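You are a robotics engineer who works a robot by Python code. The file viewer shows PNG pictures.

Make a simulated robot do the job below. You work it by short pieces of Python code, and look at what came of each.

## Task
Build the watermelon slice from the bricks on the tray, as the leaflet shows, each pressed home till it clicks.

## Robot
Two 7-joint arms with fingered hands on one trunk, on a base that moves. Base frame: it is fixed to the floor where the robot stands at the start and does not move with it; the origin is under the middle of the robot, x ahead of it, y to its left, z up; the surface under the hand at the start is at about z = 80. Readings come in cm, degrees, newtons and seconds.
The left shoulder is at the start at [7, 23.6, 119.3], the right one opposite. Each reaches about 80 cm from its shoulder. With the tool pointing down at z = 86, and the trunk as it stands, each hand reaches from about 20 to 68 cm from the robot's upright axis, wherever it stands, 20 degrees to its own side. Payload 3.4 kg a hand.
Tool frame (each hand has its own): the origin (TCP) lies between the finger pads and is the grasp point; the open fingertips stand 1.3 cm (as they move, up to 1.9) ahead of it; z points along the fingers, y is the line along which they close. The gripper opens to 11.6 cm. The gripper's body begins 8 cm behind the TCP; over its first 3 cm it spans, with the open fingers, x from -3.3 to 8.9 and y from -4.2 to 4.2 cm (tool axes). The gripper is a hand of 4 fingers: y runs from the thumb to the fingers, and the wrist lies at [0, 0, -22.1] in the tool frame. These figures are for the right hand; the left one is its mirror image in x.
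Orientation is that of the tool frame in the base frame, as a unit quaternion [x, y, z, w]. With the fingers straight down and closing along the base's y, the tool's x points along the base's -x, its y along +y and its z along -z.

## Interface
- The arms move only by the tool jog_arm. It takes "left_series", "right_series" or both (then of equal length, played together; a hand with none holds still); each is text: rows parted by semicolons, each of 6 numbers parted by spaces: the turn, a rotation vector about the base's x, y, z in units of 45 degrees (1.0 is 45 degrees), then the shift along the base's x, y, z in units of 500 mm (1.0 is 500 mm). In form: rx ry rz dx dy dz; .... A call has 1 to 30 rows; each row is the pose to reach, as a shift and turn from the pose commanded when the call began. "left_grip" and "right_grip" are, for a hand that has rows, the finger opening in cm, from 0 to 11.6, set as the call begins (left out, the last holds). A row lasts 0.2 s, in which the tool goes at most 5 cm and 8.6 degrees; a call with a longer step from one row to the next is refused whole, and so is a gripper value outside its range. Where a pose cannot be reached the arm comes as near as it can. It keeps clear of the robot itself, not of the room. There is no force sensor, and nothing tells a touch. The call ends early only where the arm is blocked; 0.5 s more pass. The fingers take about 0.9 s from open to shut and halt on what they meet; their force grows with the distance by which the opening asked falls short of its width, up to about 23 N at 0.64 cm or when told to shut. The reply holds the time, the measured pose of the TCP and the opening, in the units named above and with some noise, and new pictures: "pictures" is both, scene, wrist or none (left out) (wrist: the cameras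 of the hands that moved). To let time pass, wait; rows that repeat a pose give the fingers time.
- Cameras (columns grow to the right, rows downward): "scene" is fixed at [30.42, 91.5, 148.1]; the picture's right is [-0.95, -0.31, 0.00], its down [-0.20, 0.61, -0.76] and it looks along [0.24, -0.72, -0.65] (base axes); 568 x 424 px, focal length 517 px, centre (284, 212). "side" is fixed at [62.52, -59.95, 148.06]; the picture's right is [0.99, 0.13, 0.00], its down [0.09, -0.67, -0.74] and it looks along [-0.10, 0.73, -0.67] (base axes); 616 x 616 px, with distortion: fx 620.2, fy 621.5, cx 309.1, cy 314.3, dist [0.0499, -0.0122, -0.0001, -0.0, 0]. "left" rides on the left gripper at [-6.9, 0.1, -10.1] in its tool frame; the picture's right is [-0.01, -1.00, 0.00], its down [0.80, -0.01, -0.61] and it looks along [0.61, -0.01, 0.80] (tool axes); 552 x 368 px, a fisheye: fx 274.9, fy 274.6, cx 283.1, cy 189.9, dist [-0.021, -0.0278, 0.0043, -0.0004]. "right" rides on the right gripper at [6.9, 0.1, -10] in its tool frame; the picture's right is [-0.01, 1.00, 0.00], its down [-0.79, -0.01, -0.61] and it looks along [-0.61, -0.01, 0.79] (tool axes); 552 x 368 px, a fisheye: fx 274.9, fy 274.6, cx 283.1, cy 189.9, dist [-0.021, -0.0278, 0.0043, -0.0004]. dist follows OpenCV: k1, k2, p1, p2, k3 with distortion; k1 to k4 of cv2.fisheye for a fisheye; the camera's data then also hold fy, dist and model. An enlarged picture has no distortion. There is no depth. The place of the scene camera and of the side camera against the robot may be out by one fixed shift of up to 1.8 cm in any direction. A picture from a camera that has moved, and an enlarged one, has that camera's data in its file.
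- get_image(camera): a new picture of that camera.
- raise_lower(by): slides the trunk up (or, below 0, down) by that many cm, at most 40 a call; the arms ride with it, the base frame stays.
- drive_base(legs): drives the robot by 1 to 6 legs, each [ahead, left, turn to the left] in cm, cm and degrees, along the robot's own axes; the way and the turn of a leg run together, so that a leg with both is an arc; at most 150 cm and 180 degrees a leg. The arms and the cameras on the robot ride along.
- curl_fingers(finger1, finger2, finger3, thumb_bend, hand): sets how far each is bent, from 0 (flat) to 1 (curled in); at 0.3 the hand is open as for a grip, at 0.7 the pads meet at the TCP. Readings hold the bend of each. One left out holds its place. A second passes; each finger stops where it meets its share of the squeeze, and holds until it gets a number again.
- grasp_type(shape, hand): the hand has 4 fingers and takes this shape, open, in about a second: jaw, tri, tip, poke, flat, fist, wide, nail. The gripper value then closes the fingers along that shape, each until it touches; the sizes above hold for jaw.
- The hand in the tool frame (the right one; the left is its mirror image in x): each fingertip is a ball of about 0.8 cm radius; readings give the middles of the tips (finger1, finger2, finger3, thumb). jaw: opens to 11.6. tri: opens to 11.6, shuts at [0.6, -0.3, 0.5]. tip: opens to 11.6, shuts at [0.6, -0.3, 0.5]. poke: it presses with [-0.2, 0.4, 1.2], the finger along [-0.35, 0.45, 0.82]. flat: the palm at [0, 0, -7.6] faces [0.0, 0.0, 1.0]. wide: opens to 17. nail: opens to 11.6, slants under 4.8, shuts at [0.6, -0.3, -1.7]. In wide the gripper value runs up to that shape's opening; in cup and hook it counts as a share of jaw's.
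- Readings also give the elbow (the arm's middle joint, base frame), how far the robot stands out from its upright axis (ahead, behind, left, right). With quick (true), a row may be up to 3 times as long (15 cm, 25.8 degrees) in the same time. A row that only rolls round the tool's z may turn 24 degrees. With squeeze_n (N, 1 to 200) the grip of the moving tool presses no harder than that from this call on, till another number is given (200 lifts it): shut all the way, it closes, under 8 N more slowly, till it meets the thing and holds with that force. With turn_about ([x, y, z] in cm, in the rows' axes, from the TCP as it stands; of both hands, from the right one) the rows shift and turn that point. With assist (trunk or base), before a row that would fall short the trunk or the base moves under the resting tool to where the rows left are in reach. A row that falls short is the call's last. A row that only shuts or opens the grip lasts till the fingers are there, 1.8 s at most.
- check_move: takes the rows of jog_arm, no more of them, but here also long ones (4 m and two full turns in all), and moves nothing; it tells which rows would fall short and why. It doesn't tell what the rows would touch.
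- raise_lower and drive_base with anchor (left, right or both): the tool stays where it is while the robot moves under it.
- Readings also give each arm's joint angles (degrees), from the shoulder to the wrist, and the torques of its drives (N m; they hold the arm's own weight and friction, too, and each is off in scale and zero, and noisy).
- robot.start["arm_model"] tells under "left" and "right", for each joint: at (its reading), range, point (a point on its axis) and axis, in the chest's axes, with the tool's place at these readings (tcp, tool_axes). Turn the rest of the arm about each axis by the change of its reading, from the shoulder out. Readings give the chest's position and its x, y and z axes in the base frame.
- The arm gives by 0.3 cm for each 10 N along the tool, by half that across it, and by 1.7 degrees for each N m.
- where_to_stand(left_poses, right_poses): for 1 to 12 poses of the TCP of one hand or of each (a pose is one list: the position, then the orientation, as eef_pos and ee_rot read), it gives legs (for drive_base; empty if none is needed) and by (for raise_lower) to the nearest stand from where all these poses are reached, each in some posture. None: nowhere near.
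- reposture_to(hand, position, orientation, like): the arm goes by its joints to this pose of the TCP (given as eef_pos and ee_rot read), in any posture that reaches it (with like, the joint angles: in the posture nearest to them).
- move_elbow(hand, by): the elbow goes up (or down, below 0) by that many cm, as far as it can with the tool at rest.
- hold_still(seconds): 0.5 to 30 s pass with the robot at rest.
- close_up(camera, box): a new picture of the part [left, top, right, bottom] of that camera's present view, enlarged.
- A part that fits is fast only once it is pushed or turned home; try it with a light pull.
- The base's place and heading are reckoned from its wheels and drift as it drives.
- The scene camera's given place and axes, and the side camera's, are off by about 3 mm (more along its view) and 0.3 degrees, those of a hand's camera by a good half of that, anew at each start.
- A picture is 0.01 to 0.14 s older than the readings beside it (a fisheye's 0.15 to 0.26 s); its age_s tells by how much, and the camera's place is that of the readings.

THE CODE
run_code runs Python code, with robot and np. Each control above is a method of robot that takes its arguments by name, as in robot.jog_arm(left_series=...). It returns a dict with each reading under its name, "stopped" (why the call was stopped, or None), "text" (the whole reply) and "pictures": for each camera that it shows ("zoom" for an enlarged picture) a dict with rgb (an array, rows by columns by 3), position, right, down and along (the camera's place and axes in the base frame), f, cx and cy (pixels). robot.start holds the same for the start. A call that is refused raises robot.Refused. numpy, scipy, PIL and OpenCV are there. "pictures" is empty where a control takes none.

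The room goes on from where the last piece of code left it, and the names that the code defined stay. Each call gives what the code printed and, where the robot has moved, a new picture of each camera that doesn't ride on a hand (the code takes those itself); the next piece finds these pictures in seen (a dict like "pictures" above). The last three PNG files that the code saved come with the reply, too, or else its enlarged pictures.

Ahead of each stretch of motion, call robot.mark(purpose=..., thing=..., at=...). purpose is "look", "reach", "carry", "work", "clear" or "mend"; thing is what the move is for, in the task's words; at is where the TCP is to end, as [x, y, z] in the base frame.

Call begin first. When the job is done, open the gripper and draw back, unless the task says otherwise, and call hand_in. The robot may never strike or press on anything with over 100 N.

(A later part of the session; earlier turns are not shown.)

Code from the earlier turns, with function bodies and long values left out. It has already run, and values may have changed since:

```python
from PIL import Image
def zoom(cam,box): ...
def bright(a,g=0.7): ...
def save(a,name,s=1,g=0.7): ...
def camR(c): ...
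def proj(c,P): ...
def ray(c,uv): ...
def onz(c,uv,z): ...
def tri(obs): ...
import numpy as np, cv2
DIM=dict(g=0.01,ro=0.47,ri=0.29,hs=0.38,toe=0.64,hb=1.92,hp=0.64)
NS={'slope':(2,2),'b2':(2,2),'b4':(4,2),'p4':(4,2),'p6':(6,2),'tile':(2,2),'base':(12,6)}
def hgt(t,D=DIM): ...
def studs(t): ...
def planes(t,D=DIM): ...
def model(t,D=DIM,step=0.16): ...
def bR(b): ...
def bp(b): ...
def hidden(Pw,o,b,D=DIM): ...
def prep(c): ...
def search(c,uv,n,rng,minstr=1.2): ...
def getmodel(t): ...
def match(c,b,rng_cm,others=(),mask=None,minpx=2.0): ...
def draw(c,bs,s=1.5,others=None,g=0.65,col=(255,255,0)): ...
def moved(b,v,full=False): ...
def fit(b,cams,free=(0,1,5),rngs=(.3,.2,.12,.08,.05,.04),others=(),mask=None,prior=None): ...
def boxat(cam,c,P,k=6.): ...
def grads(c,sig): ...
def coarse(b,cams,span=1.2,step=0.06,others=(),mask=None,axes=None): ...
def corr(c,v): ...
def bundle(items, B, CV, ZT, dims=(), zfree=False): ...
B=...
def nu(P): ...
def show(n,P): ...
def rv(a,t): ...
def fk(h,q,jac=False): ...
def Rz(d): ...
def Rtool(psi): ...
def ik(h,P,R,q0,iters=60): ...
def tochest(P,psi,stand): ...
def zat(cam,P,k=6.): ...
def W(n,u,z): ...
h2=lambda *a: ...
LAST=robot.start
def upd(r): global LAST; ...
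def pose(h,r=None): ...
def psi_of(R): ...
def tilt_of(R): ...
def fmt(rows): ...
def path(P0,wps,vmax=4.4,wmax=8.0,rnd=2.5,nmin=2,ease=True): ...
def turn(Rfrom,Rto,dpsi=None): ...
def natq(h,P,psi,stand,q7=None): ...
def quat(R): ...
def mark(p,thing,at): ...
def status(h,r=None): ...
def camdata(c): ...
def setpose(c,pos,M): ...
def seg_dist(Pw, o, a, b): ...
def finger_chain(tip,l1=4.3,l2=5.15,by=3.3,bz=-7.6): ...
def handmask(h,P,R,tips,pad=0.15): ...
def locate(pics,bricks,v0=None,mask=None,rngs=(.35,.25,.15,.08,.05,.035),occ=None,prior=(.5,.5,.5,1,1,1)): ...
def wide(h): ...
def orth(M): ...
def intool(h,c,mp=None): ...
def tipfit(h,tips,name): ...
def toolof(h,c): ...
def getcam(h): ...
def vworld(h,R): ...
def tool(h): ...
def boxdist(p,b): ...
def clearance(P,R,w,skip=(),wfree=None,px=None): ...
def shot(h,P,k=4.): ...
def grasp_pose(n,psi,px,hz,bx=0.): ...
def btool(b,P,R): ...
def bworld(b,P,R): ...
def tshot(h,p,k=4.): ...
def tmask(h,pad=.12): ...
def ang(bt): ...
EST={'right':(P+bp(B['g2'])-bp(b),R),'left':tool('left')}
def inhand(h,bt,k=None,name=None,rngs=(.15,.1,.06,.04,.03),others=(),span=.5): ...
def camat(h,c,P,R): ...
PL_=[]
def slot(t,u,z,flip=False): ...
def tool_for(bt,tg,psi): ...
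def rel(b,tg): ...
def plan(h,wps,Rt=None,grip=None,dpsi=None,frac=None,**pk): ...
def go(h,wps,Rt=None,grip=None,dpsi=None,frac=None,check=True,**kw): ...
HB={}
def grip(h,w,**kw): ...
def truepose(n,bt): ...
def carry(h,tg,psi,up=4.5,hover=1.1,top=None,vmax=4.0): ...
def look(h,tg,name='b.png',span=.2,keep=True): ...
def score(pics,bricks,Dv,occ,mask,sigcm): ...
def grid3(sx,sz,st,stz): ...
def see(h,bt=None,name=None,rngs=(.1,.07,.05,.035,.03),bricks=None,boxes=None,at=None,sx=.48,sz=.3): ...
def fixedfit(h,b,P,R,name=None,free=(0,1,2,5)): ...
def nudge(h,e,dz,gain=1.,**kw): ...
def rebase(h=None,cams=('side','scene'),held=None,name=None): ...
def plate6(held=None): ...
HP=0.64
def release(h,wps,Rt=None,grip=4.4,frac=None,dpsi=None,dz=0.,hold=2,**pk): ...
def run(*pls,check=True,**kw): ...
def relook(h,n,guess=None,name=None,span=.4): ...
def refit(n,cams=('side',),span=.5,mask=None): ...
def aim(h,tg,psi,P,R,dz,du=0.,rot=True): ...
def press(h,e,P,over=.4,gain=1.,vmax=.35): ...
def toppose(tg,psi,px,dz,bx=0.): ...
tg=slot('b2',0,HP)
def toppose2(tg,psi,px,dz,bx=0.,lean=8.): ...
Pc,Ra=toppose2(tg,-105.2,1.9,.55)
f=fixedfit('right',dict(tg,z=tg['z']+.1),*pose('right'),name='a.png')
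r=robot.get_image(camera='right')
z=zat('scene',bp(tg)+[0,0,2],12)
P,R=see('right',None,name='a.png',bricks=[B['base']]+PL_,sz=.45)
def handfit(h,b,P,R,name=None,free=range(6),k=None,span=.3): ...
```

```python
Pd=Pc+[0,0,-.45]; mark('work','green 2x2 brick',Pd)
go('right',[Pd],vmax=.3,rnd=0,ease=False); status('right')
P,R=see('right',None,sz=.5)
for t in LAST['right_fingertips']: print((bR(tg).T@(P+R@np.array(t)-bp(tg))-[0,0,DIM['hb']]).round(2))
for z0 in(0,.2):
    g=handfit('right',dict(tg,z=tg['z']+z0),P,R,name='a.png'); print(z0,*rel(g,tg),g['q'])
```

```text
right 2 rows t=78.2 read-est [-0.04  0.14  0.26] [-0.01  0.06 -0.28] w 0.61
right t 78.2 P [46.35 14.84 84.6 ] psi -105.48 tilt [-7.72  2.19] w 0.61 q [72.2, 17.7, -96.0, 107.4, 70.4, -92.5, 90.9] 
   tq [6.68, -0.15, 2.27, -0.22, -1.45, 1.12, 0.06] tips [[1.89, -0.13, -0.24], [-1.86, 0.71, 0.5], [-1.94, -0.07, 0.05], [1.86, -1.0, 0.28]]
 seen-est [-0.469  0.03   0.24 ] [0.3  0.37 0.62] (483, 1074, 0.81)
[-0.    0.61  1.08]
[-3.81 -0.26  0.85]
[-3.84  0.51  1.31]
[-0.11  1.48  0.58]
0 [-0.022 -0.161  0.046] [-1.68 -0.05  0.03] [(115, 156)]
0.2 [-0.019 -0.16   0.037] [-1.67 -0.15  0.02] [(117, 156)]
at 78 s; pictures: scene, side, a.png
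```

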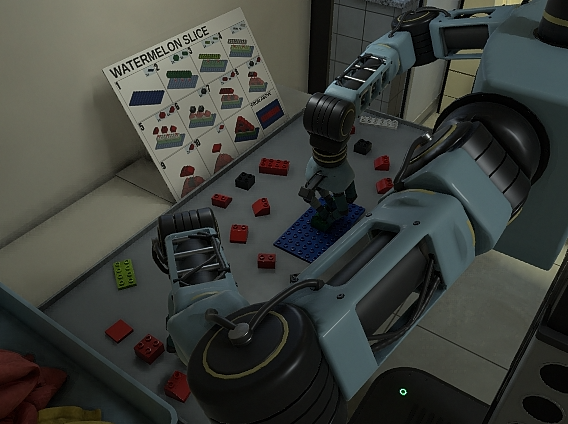

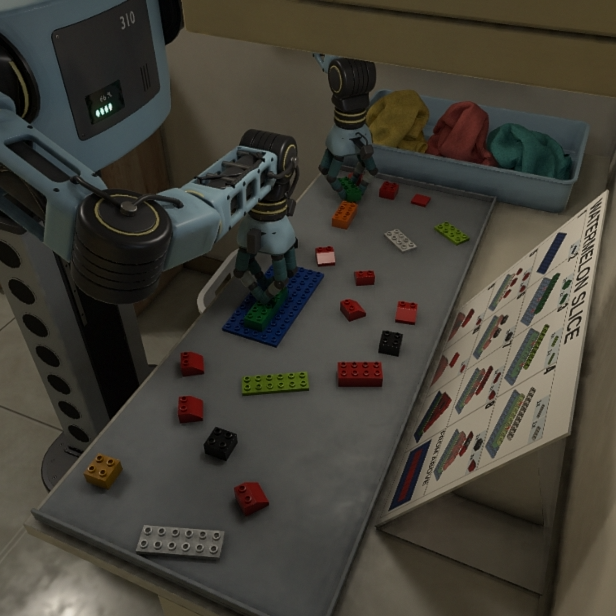

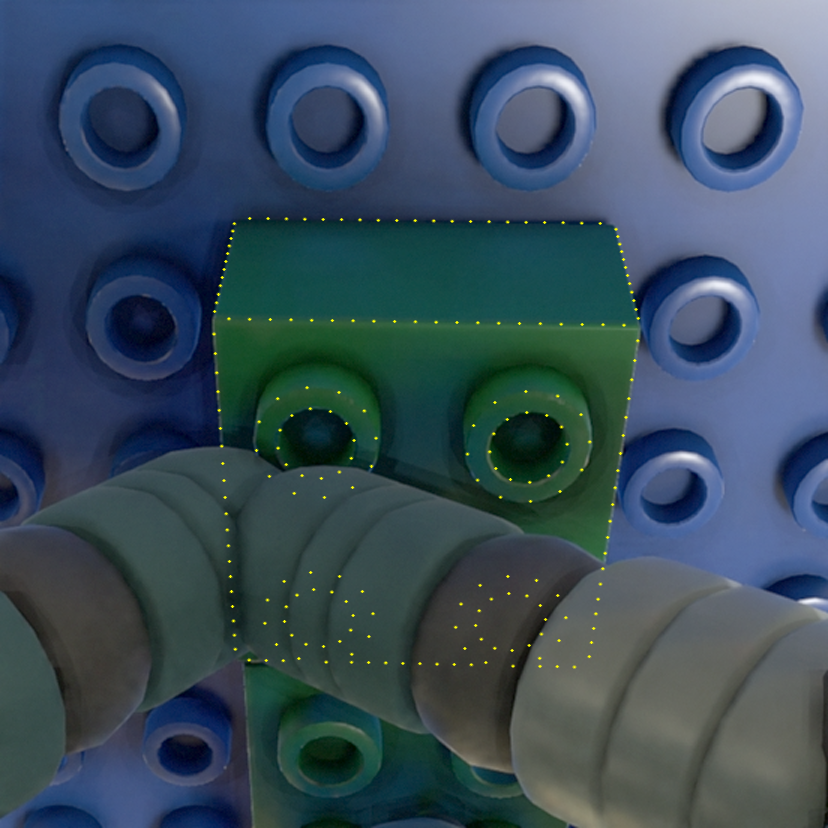

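```python
def rebase2(held=None,span=1.0,name=None,cams=('side','scene')):
    ms=[handmask(a,*EST[a],LAST[a+'_fingertips'],.5) for a in('left','right')]; m=lambda Pw,o: ms[0](Pw,o)|ms[1](Pw,o)
    old=dict(B['base']); zs_=[zat(c,bp(old)+[0,0,.6],{'side':5,'scene':4.5}[c]) for c in cams]
    oth=PL_+([held] if held else [])
    c=coarse(old,zs_[:1],span=span,step=.08,mask=m,others=oth)
    f=fit(c,zs_,free=(0,1,5),mask=m,others=oth,rngs=(.3,.2,.15,.1,.06,.04))
    dR=Rz(f['yaw']-old['yaw'])
    for b in PL_:
        p=bp(f)+dR@(bp(b)-bp(old)); b.update(x=p[0],y=p[1],yaw=b['yaw']+f['yaw']-old['yaw'])
    B['base'].update(x=f['x'],y=f['y'],yaw=f['yaw']); print(' plate moved',(bR(old).T@(bp(f)-bp(old))).round(3),round(f['yaw']-old['yaw'],2),f['q'])
    if name: Image.fromarray(draw(zs_[0],[B['base']]+PL_,2)).save(name)
rebase2(held=tg,name='b.png'); tg=slot('b2',0,HP)
g=plate6(held=tg)
P,R=see('right',None,sz=.5,name='c.png',bricks=[B['base']]+PL_+[tg])
for z0 in(0,.2):
    g=handfit('right',dict(tg,z=tg['z']+z0),P,R,name='a.png'); print(z0,*rel(g,tg),g['q'])
```

```text
 plate moved [-0.014 -0.592  0.   ] -0.9 [(1217, 1285), (1295, 1547)]
 plate [ 0.003  0.001 -0.006] [ 0.04 -0.02 -0.  ] [(1267, 1327), (1314, 1537)]
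 seen-est [-0.089 -0.041  0.259] [ 0.24  0.12 -0.23] (769, 1107, 0.36)
0 [0.004 0.01  0.058] [-1.91  0.11  0.05] [(116, 156)]
0.2 [0.016 0.007 0.069] [-1.9  -0.07  0.02] [(114, 156)]
at 78 s; pictures: b.png, c.png, a.png
```

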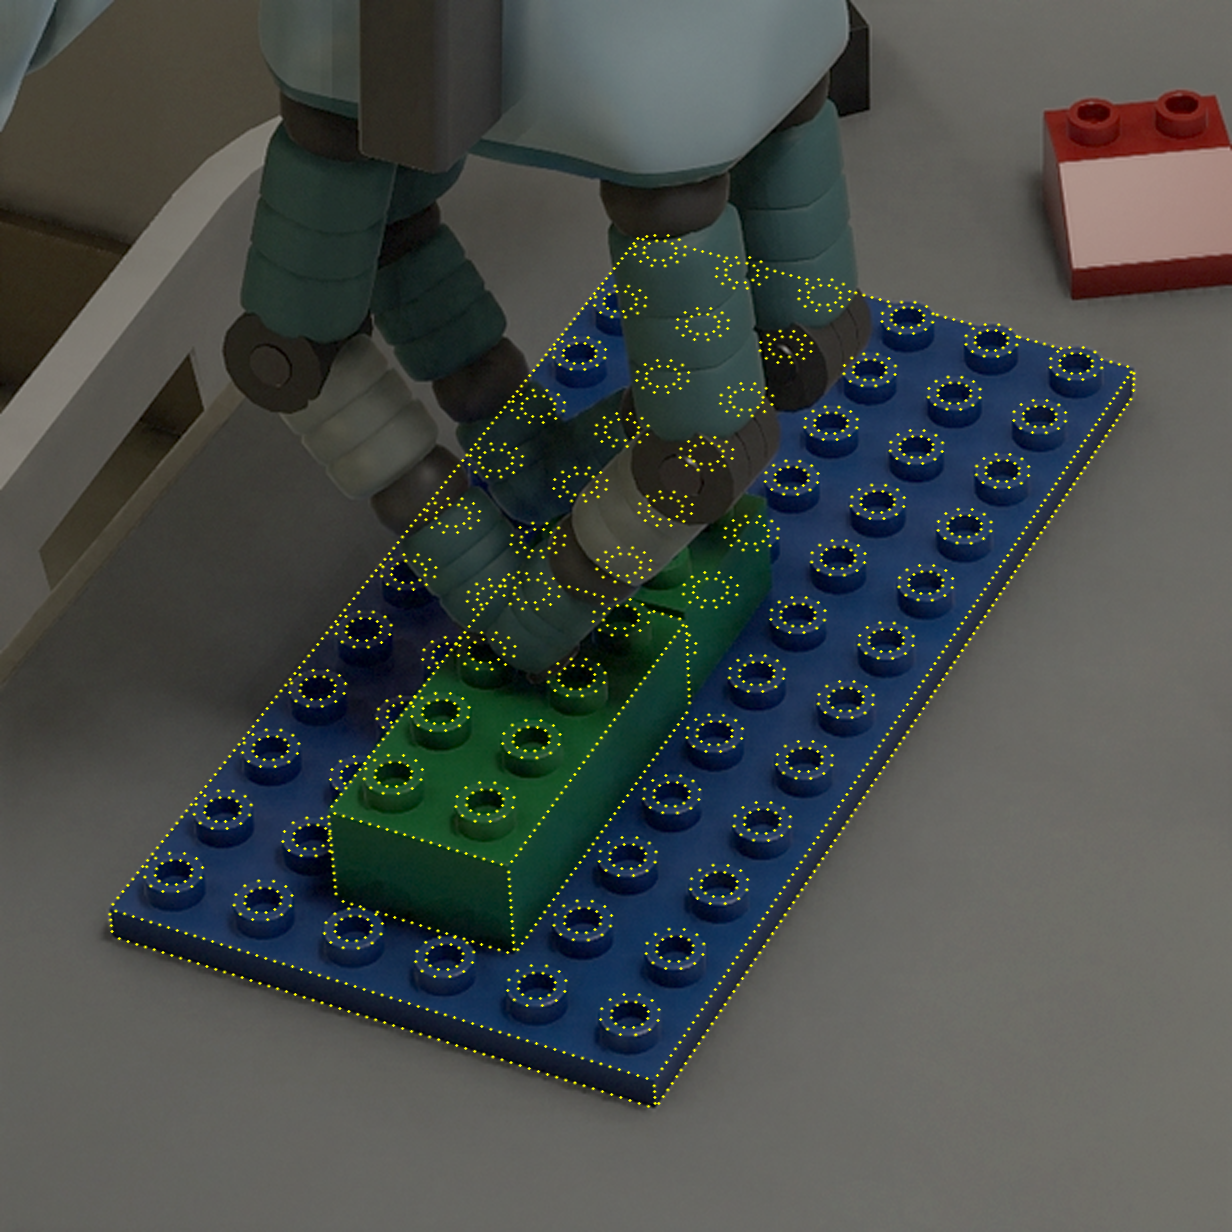

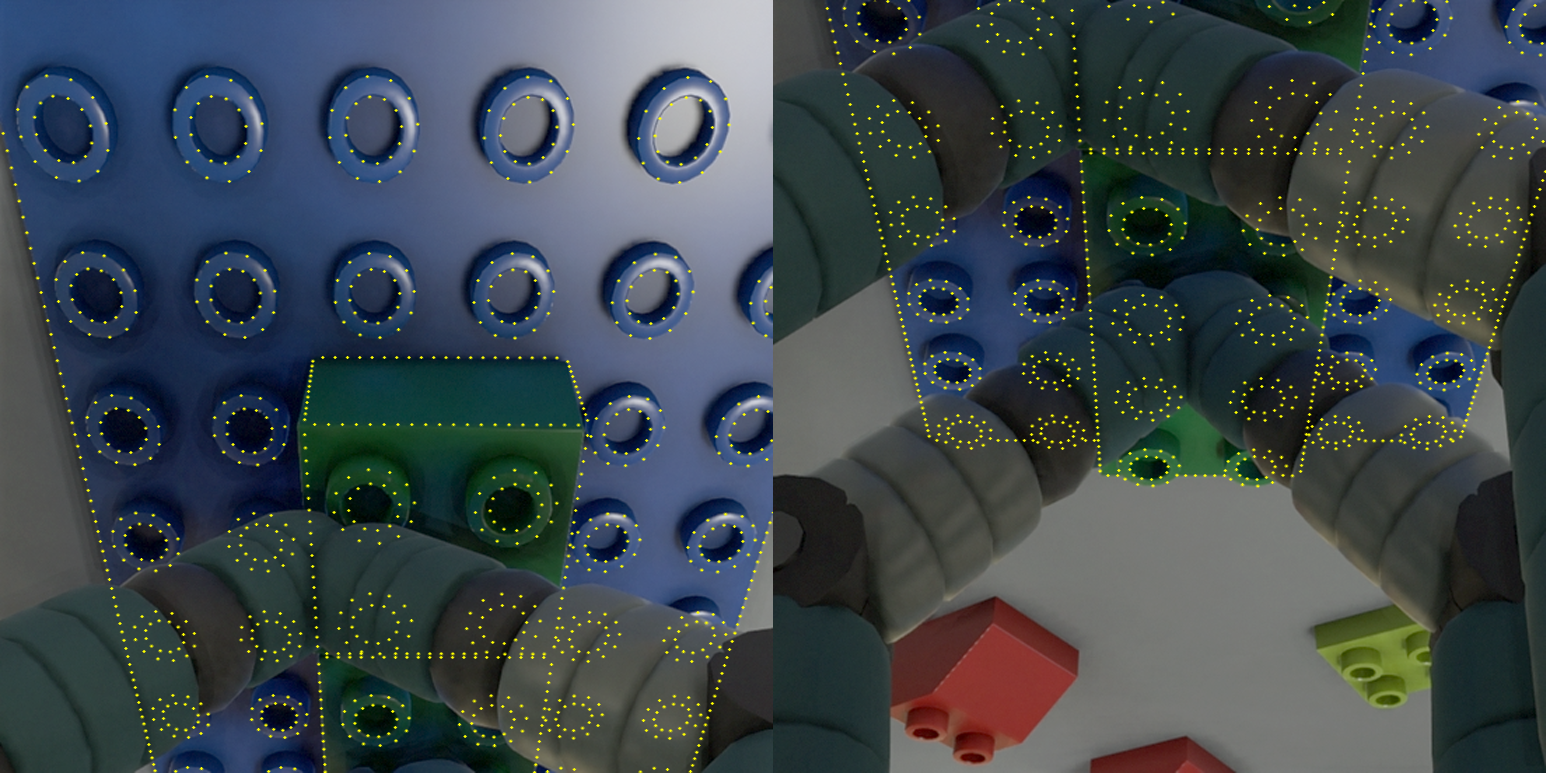

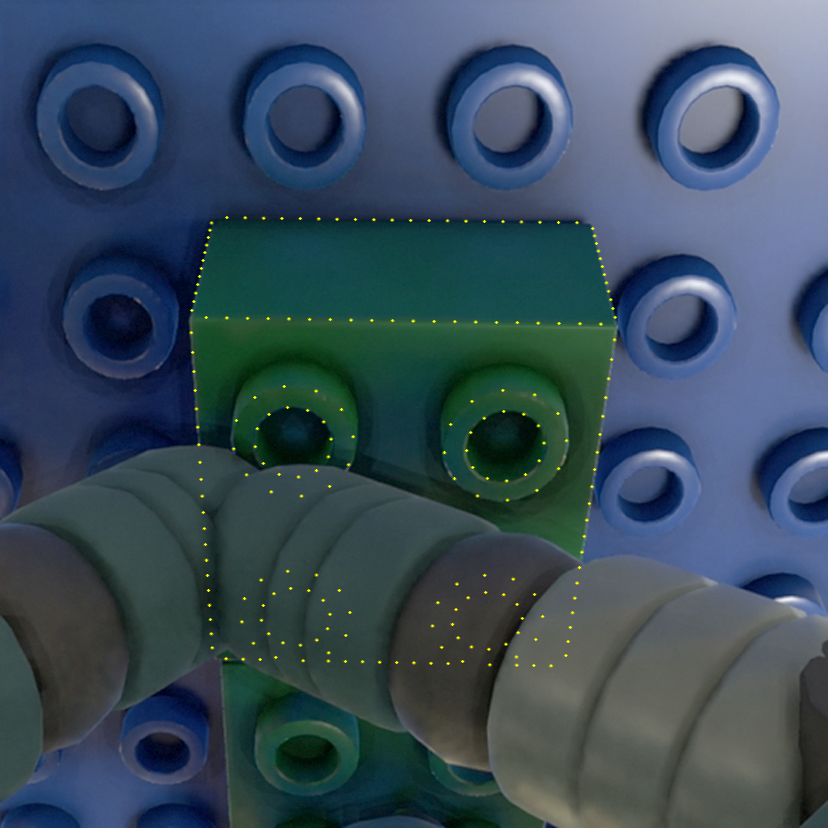

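```python
Pa,Ra=toppose2(tg,-106.1,1.9,1.5); Pc,_=toppose2(tg,-106.1,1.9,.6)
mark('mend','green 2x2 brick',Pa)
P0=EST['right'][0]
go('right',[np.r_[P0[:2],Pa[2]],Pa],Ra,grip=0.1,squeeze_n=200,vmax=.7,rnd=0,ease=False,frac=[0,1],nmin=3); status('right')
rebase2(held=tg,span=.5); tg=slot('b2',0,HP)
P,R=see('right',None,sz=.3,bricks=[B['base']]+PL_)
for t in LAST['right_fingertips']: print((bR(tg).T@(P+R@np.array(t)-bp(tg))-[0,0,DIM['hb']]).round(2))
for z0 in(0,.2):
    g=handfit('right',dict(tg,z=tg['z']+z0),P,R,name='a.png'); print(z0,*rel(g,tg),g['q'])
```

```text
right 3 rows t=79.4 read-est [ 0.3  -0.11  0.09] [ 0.3  -0.01  0.2 ] w 0.01
right t 79.4 P [47.23 14.43 85.83] psi -105.89 tilt [-7.39  2.18] w 0.01 q [73.1, 18.1, -94.4, 107.3, 71.7, -93.4, 90.4] 
   tq [7.7, -2.28, 3.81, 2.51, -0.13, 0.05, 0.2] tips [[1.95, 0.33, 0.41], [-1.89, 0.38, 0.52], [-1.92, -0.43, 0.52], [1.81, -0.58, 0.42]]
 plate moved [-0.003 -0.011  0.   ] 0.01 [(1225, 1267), (1353, 1586)]
 seen-est [ 0.05  -0.129 -0.01 ] [0.38 0.1  0.21] (716, 774, 0.27)
[-0.04 -0.39  1.58]
[-3.86 -0.45  1.98]
[-3.89  0.36  1.99]
[-0.18  0.52  1.59]
0 [0.004 0.008 0.018] [ 0.13  0.44 -0.1 ] [(130, 134)]
0.2 [0.006 0.006 0.026] [ 0.12  0.47 -0.08] [(127, 134)]
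at 79 s; pictures: scene, side, a.png
```

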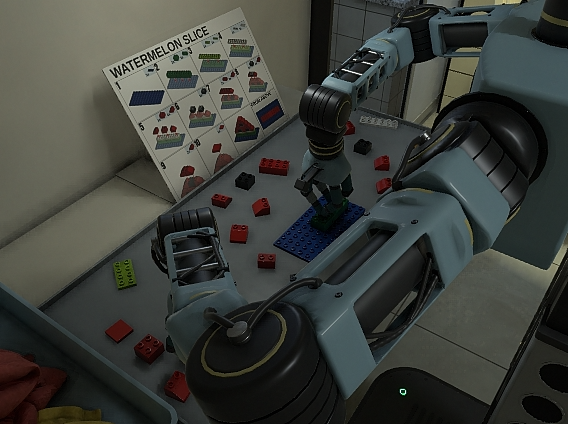

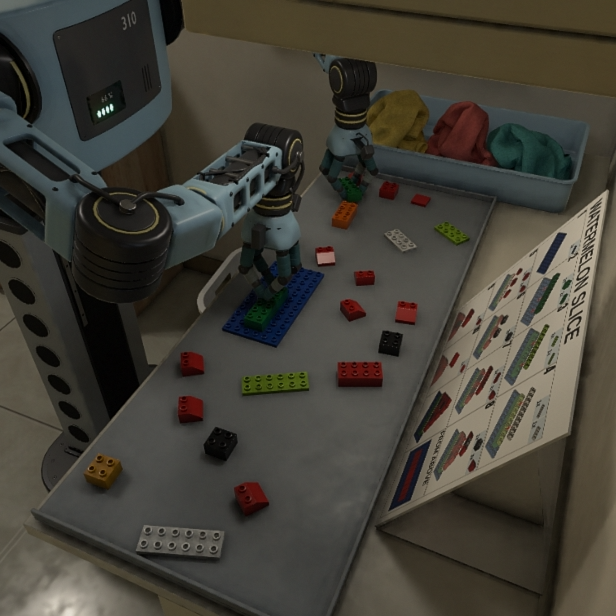

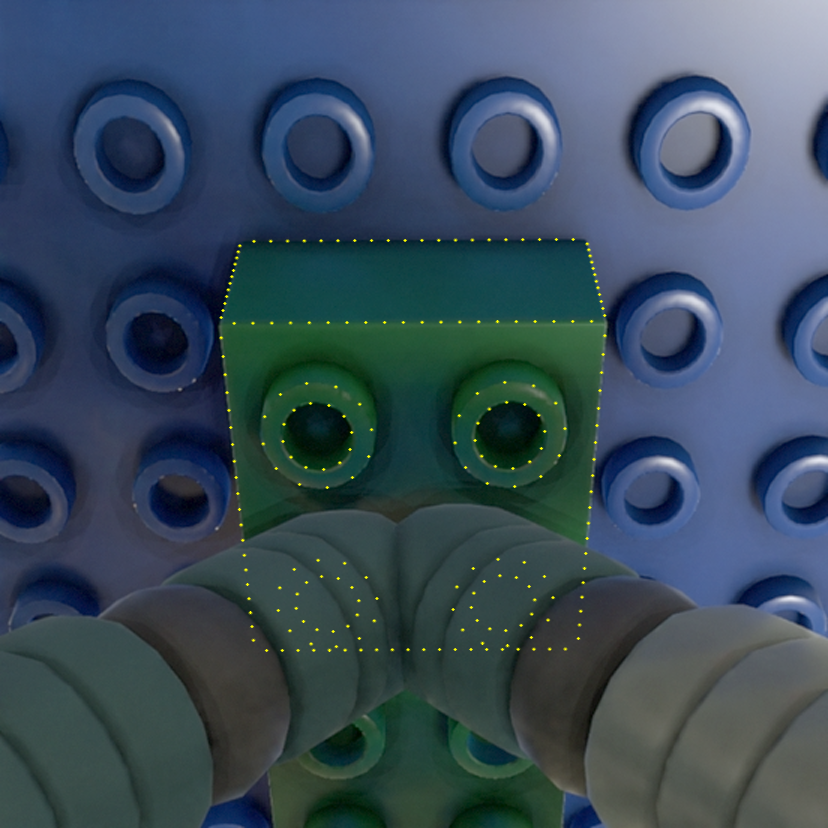

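```python
PL_.append(dict(tg)); B.pop('gL',None); EST['right']=(P,EST['right'][1])
refit('l6')
def reach(h,n,psi,px,hz,bx=0.,w=4.4,hover=1.6,up=2.5,top=None,dpsi=None,Rg=None,vmax=4.4):
    P,R=EST[h]; Pg,Rg_=grasp_pose(n,psi,px,hz,bx); print(' clear',clearance(Pg,Rg_,w,skip=[n]))
    zt=max(P[2]+up,Pg[2]+hover+3.,top or 0); a=P.copy(); a[2]=zt; b=Pg.copy(); b[2]=max(Pg[2]+hover+3.,min(zt,Pg[2]+7))
    return plan(h,[a,b,Pg+[0,0,hover]],Rg_,grip=w,frac=[.05,1,1],dpsi=dpsi,vmax=vmax)
tgL=slot('b4',4.8,HP); psiP=B['base']['yaw']-180
pr=reach('right','l6',B['l6']['yaw']-180,0,.8)
EST['left']=(pose('left')[0]+[-.1,0,.05],EST['left'][1])
pl=carry('left',dict(tgL,**dict(zip('xyz',bp(tgL)+bR(B['base'])@[.35,0,0]))),psiP,up=4.5,hover=1.3)
print(pl['K'],pr['K'])
print(len(path(pl['P'],pl['K'],**pl['pk'])),len(path(pr['P'],pr['K'],**pr['pk'])))
```

```text
l6 moved [ 0. -0.  0.] -0.01 [(485, 495)]
 clear [('base', 2.96), ('k1', 4.97), ('r4', 6.41)]
[(array([56.52, 50.14, 87.94]), array([-0.008, -0.018, -2.315])), (array([48.737, 21.251, 87.94 ]), array([ -0.165,  -0.351, -46.303])), (array([48.737, 21.251, 84.527]), array([ -0.165,  -0.351, -46.303]))] [(array([46.983, 14.414, 88.233]), array([ 0.29 , -0.303, -3.01 ])), (array([50.511, -1.7  , 88.233]), array([  5.796,  -6.054, -60.196])), (array([50.511, -1.7  , 83.858]), array([  5.796,  -6.054, -60.196]))]
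11 11
at 79 s; pictures: 427_zoom.png
```

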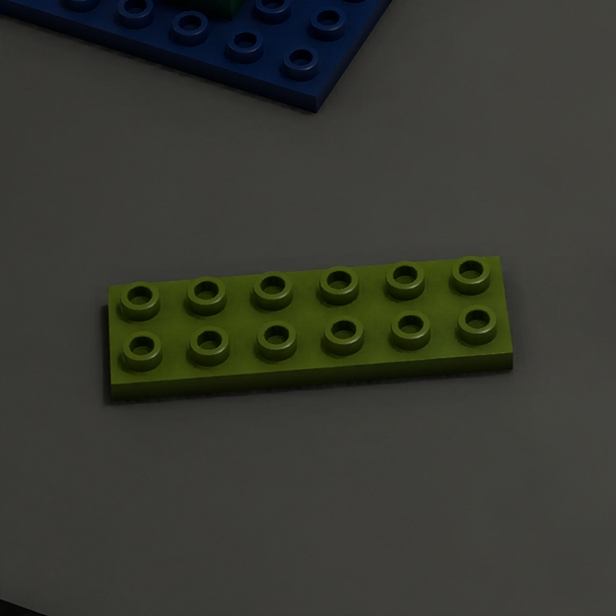

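```python
mark('carry','green 2x4 brick',pl['end'][0])
run(pl,pr)
rebase(held=bworld(HB['left'],*EST['left'])); tgL=slot('b4',4.8,HP)
g=fixedfit('right',PL_[1],*EST['right'],free=range(6)); print('g2',*rel(g,PL_[1]),g['q'])
P,R,e=look('left',tgL); status('left')
```

```text
left 11 rows t=82.9 read-est [ 0.28 -0.1  -0.15] [-0.05 -0.27 -0.2 ] w 1.72
right 11 rows t=82.9 read-est [ 0.19  0.24 -0.16] [-0.09 -0.24  0.18] w 4.43
 plate moved [-0.005 -0.002  0.   ] 0.01 [(316, 440), (44, 967)]
g2 [1.635 0.792 1.499] [-1.14 -2.65  2.55] [(37, 242)]
 held [0.013 0.129 1.672] [ 1.15 -0.27 -2.45] [(297, 307)]
 seen-est [-0.03  -0.097  0.055] [-0.   -0.26 -0.18] (725, 735, 0.38)
 off slot [ 0.243 -0.012  1.312] [ 0.58  0.37 -0.16]
left t 82.9 P [49.02 21.15 84.38] psi -108.65 tilt [-0.33 -0.52] w 1.72 q [52.6, 29.2, -77.1, 116.1, 57.4, -97.3, 78.2] 
   tq [9.25, -0.13, 5.39, 3.14, 0.05, 0.06, 0.0] tips [[-1.92, 2.13, 0.44], [1.87, 1.95, 0.54], [1.99, -1.71, 0.47], [-1.9, -1.5, 0.44]]
at 83 s; pictures: scene, side, b.png
```

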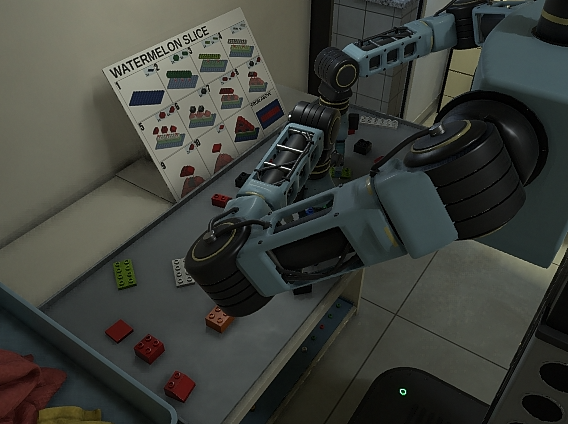

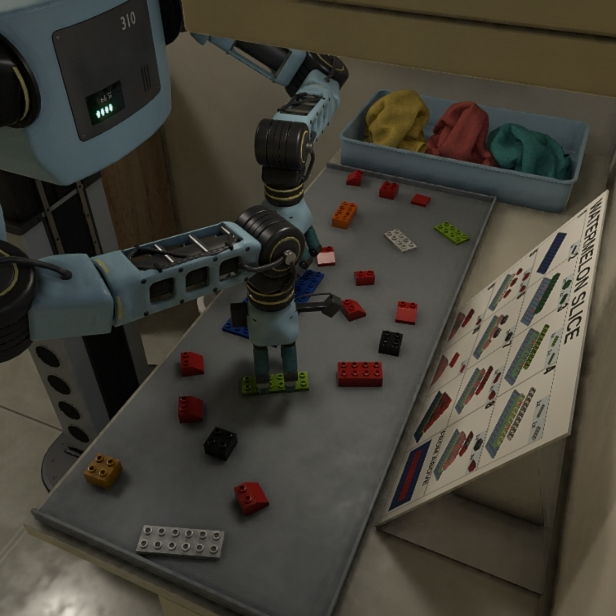

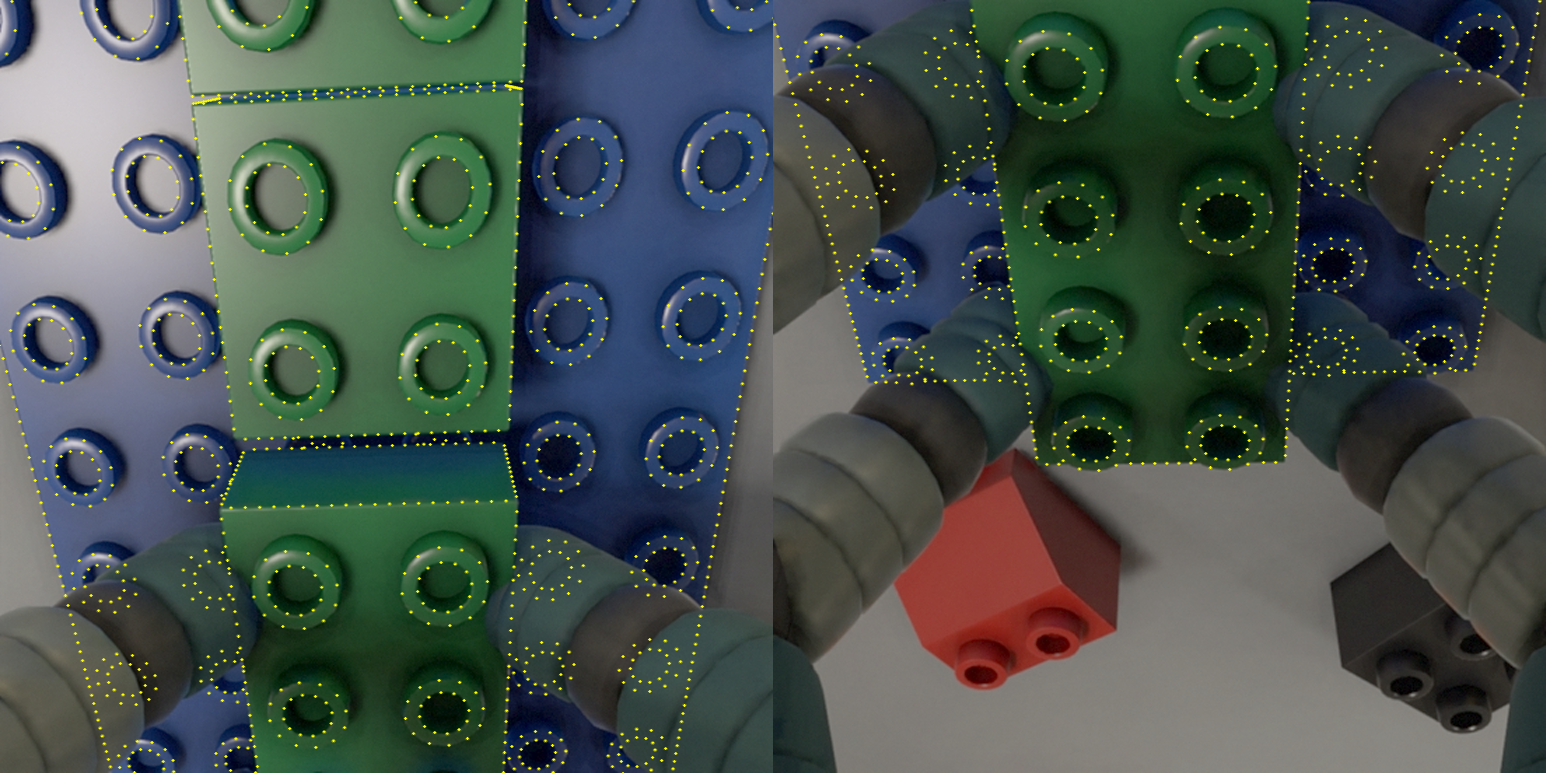

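```python
def fine(h,n,psi,px,hz,bx=0.,name=None):
    bt,z=inhand(h,btool(B[n],*EST[h]),name=name); P,R=truepose(n,bt)
    print(' true-est',(P-EST[h][0]).round(2),turn(EST[h][1],R).round(2),'read',(pose(h)[0]-EST[h][0]).round(2))
    EST[h]=(P,EST[h][1]); Pg,Rg=grasp_pose(n,psi,px,hz,bx); return Pg,Rg
EST['left']=(P,EST['left'][1]); Pa,Ra=aim('left',tgL,psiP,P,R,.55,du=.03)
Pg,Rg=fine('right','l6',B['l6']['yaw']-180,0,.76,name='a.png')
run(plan('left',[Pa],Ra,vmax=.6),plan('right',[Pg],Rg,vmax=.8))
P,R,e=look('left',tgL)
bt,z=inhand('right',btool(B['l6'],*EST['right']),name='a.png',span=.2); HB['right']=bt
print('  tips on brick',[(bR(bt).T@(np.array(t)-bp(bt))).round(2).tolist() for t in LAST['right_fingertips']])
```

```text
held [0.014 0.331 2.825] [-0.23 -0.25  0.12] [(460, 468)]
 true-est [-0.1   0.3  -0.07] [ 0.28 -0.19  0.12] read [ 0.19  0.24 -0.16]
left 4 rows t=84.8 read-est [ 0.28 -0.01 -0.04] [-0.14  0.05 -0.36] w 1.72
right 4 rows t=84.8 read-est [ 0.34 -0.17  0.  ] [-0.1  -0.13  0.29] w 4.41
 held [0.013 0.131 1.675] [ 1.11 -0.22 -2.31] [(253, 273)]
 seen-est [-0.047 -0.036 -0.012] [-0.09  0.   -0.31] (659, 671, 0.42)
 off slot [-0.022  0.04   0.535] [ 0.19  0.11 -0.26]
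 held [-0.017 -0.102  1.245] [-0.18 -0.24  0.15] [(454, 466)]
  tips on brick [[2.0, -3.13, 0.67], [-1.79, -3.12, 0.81], [-1.86, 2.81, 0.72], [1.77, 2.89, 0.84]]
at 85 s; pictures: scene, side, b.png, a.png
```

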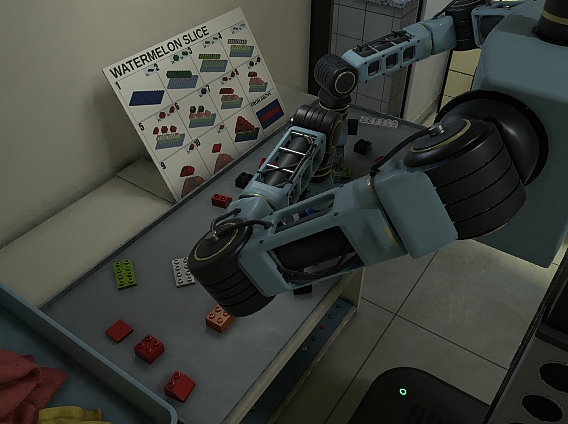

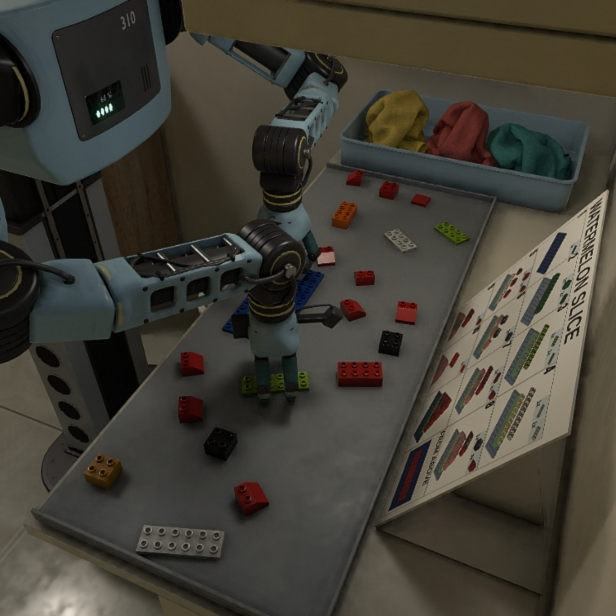

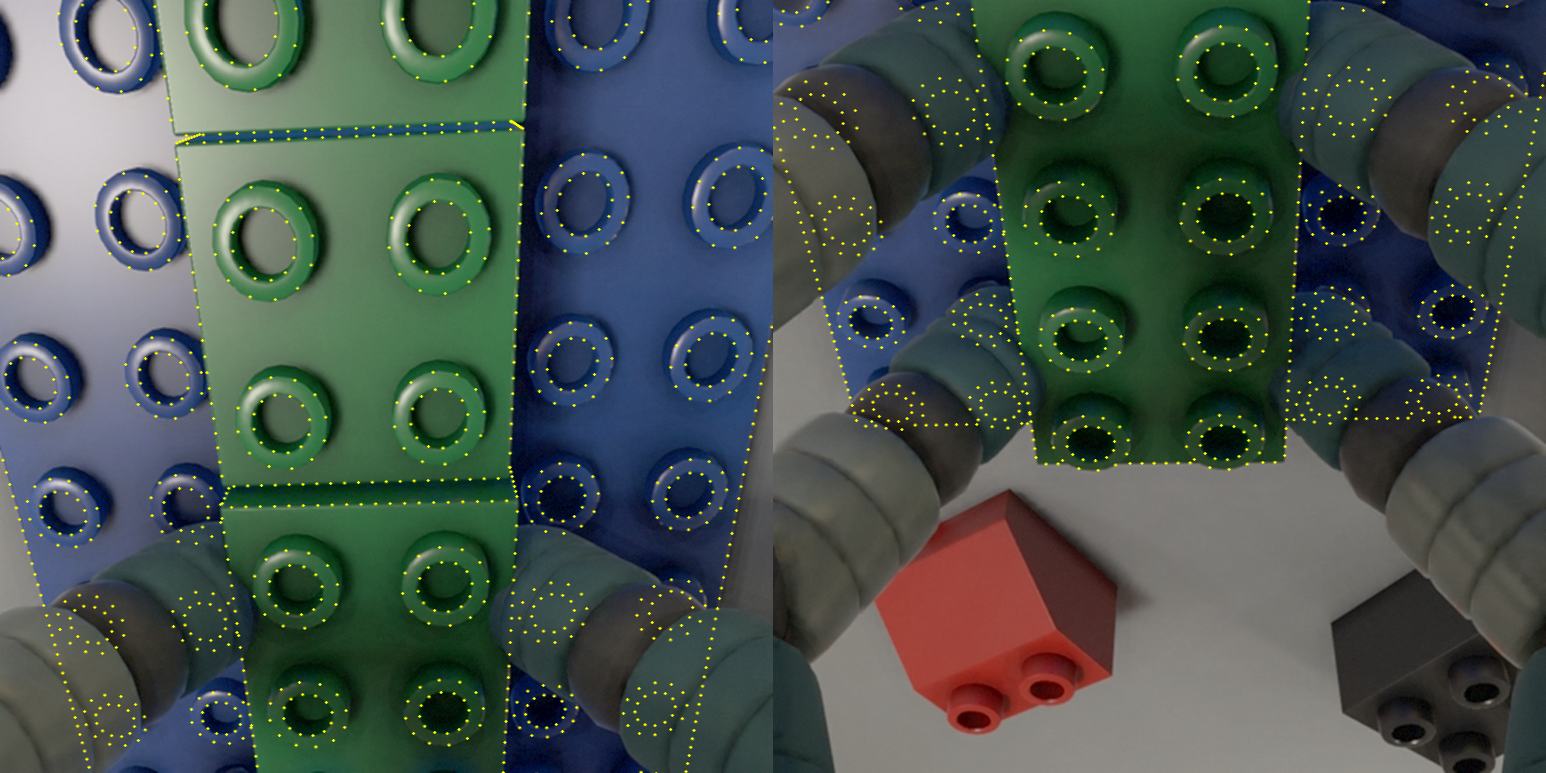

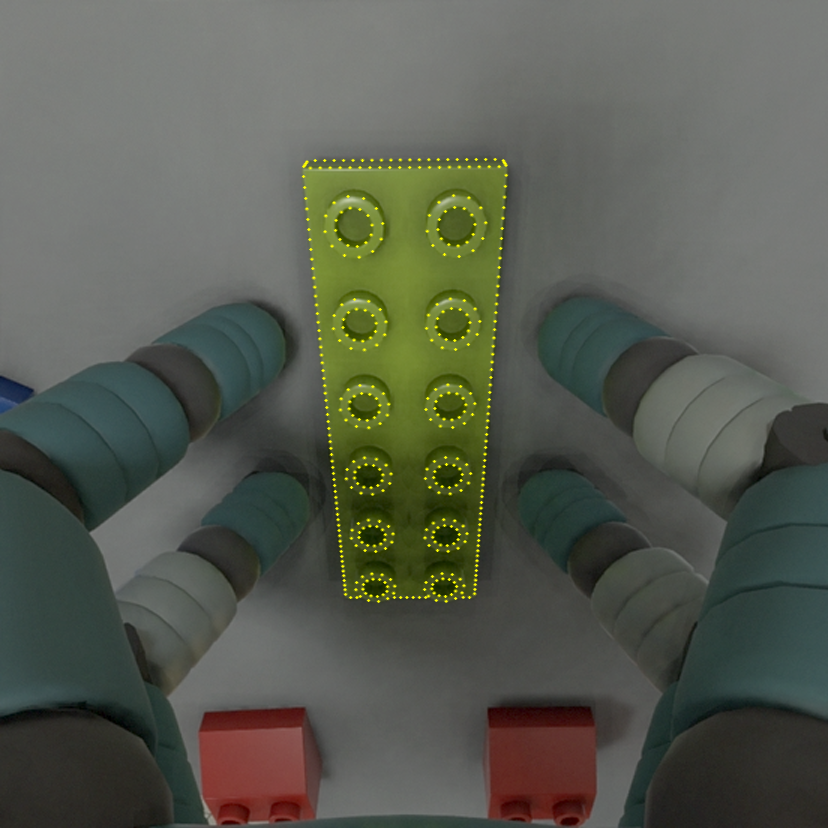

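```python
EST['left']=(P,EST['left'][1])
def pressplan(h,e,P,over=.4,gain=1.,vmax=.35):
    d=bR(B['base'])@np.array([-e[0][0]*gain,-e[0][1]*gain,0]); zz=e[0][2]
    return plan(h,[P+d+[0,0,-max(zz-.48,.02)],P+d+[0,0,-zz-over]],EST[h][1],vmax=vmax,rnd=0)
pl=pressplan('left',e,P,over=.4,gain=.7); mark('work','green 2x4 brick',pl['end'][0])
run(pl,plan('right',[EST['right'][0]],grip=0),squeeze_n=7)
status('left'); status('right')
P,R,e=look('left',tgL)
relook('right','l6',guess=HB['right'],name='a.png')
```

```text
left 4 rows t=86.2 read-est [0.1  0.08 0.52] [-0.19 -0.27 -0.11] w 1.91
right 4 rows t=86.2 read-est [ 0.18 -0.11  0.51] [-0.07 -0.35  0.07] w 1.08
left t 86.2 P [48.7  21.   83.39] psi -108.39 tilt [-0.27 -1.19] w 1.91 q [51.7, 28.5, -78.5, 114.5, 55.1, -95.9, 78.1] 
   tq [5.97, 0.7, 2.33, 0.82, 0.04, 0.23, -0.08] tips [[-1.92, 2.13, 0.44], [1.9, 2.03, 0.5], [1.92, -1.67, 0.42], [-1.91, -1.68, 0.53]]
right t 86.2 P [50.69 -1.81 82.73] psi -166.33 tilt [-0.07 -0.35] w 1.08 q [66.4, 46.2, -87.6, 105.8, 70.0, -80.3, 121.2] 
   tq [4.17, 1.87, 1.22, 0.7, -0.31, -0.04, 0.17] tips [[1.92, 1.66, 0.47], [-1.93, 1.44, 0.46], [-1.94, -1.4, 0.46], [1.84, -1.45, 0.54]]
 held [-0.05   0.14   1.625] [ 0.34  0.54 -2.47] [(228, 244)]
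 seen-est [0.014 0.039 0.436] [-0.16 -0.29 -0.3 ] (610, 623, 0.44)
 off slot [-0.028 -0.005  0.088] [-0.9  -0.65 -0.09]
 held [0.036 0.005 1.618] [-0.16 -0.34  0.11] [(315, 321)]
  tips on brick [[1.88, -1.66, 1.15], [-1.97, -1.44, 1.14], [-1.98, 1.4, 1.15], [1.8, 1.45, 1.09]]
at 86 s; pictures: scene, side, b.png, a.png
```

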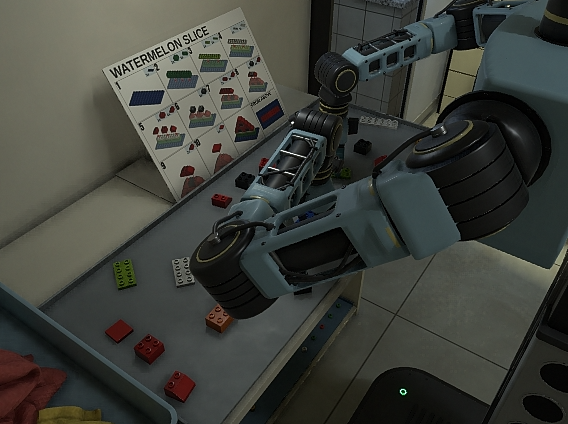

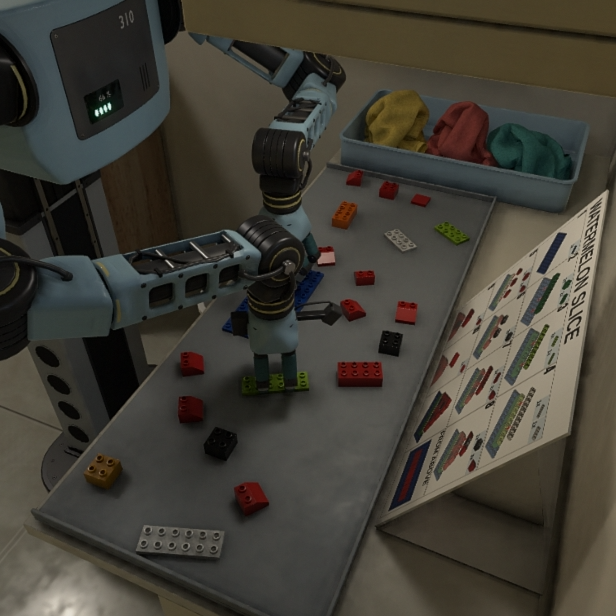

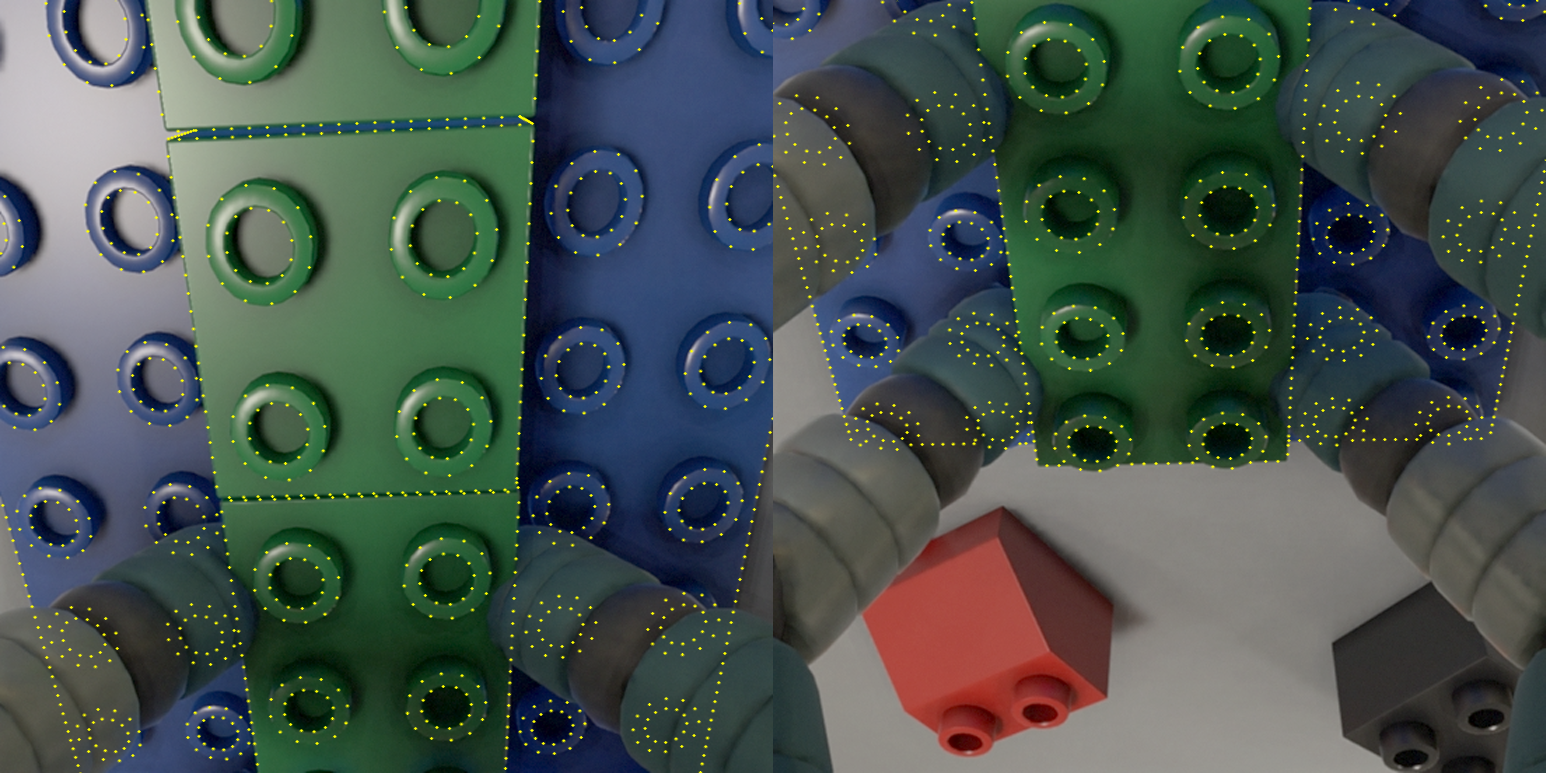

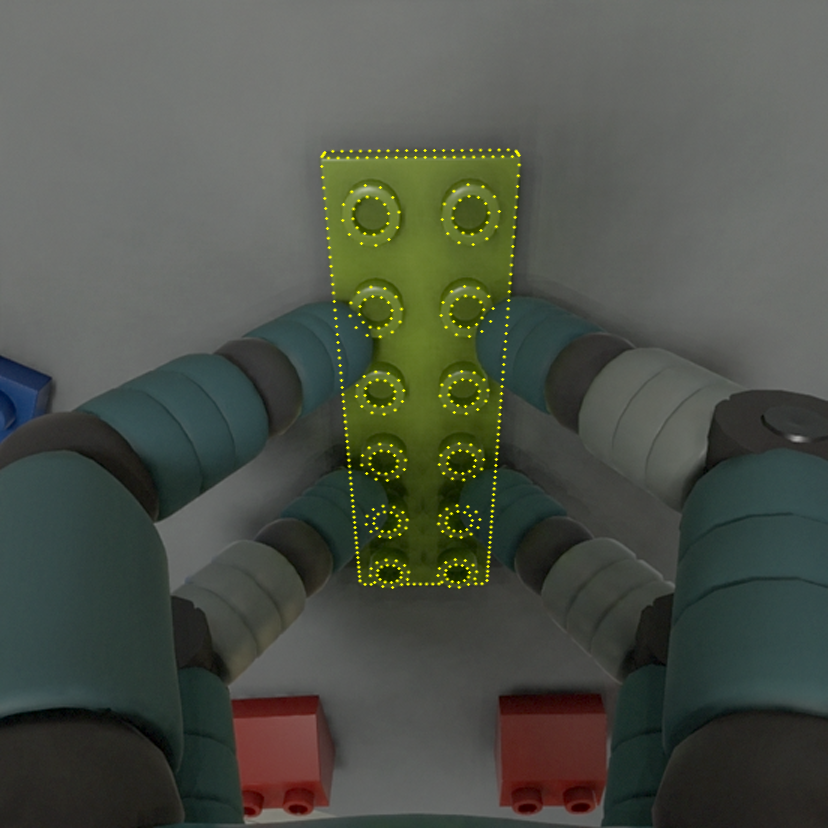

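```python
Pl=EST['left'][0]+[0,0,-.22]; Pr=EST['right'][0]+[0,0,1.3]
mark('work','green 2x4 brick',Pl)
run(plan('left',[Pl],vmax=.3,rnd=0),plan('right',[Pr],vmax=.4))
status('left'); status('right')
P,R,e=look('left',tgL)
relook('right','l6',guess=HB['right'],name='a.png')
g=fixedfit('right',bworld(HB['right'],*pose('right')),*pose('right'),name='c.png',free=range(6)); print(bp(g)-bp(B['l6']),g['q'])
```

```text
left 5 rows t=87.8 read-est [ 0.04 -0.06  0.44] [-0.07 -0.04 -0.36] w 1.87
right 5 rows t=87.8 read-est [ 0.22 -0.13  0.07] [-0.09 -0.24 -0.05] w 0.0
left t 87.8 P [48.64 20.86 83.09] psi -108.64 tilt [-0.16 -0.96] w 1.87 q [51.5, 28.6, -78.5, 114.7, 55.1, -95.9, 78.0] 
   tq [6.5, 0.89, 2.68, 1.07, -0.07, 0.22, 0.17] tips [[-1.94, 2.02, 0.52], [1.8, 1.92, 0.47], [1.92, -1.67, 0.42], [-1.94, -1.48, 0.41]]
right t 87.8 P [50.73 -1.83 83.59] psi -166.45 tilt [-0.09 -0.24] w 0.0 q [67.1, 46.7, -86.9, 106.9, 70.6, -81.6, 121.6] 
   tq [7.21, 1.48, 3.01, 2.47, -0.23, 0.33, 0.12] tips [[1.87, 0.55, 0.39], [-1.96, 0.51, 0.46], [-1.93, -0.56, 0.33], [1.83, -0.48, 0.39]]
 held [-0.051  0.093  1.448] [ 0.19  0.69 -2.59] [(234, 249)]
 seen-est [0.062 0.031 0.518] [-0.02 -0.21 -0.5 ] (573, 588, 0.45)
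 off slot [-0.019  0.002  0.124] [-0.94 -0.9  -0.17]
 held [ 0.035 -0.119  1.601] [-3.56 -1.88  0.89] [(106, 234)]
  tips on brick [[1.81, -0.72, 1.23], [-2.02, -0.73, 1.03], [-2.01, 0.33, 1.23], [1.75, 0.31, 1.29]]
[ 0.211 -0.049  0.988] [(59, 236), (90, 333)]
at 88 s; pictures: scene, side, b.png, a.png, c.png
```

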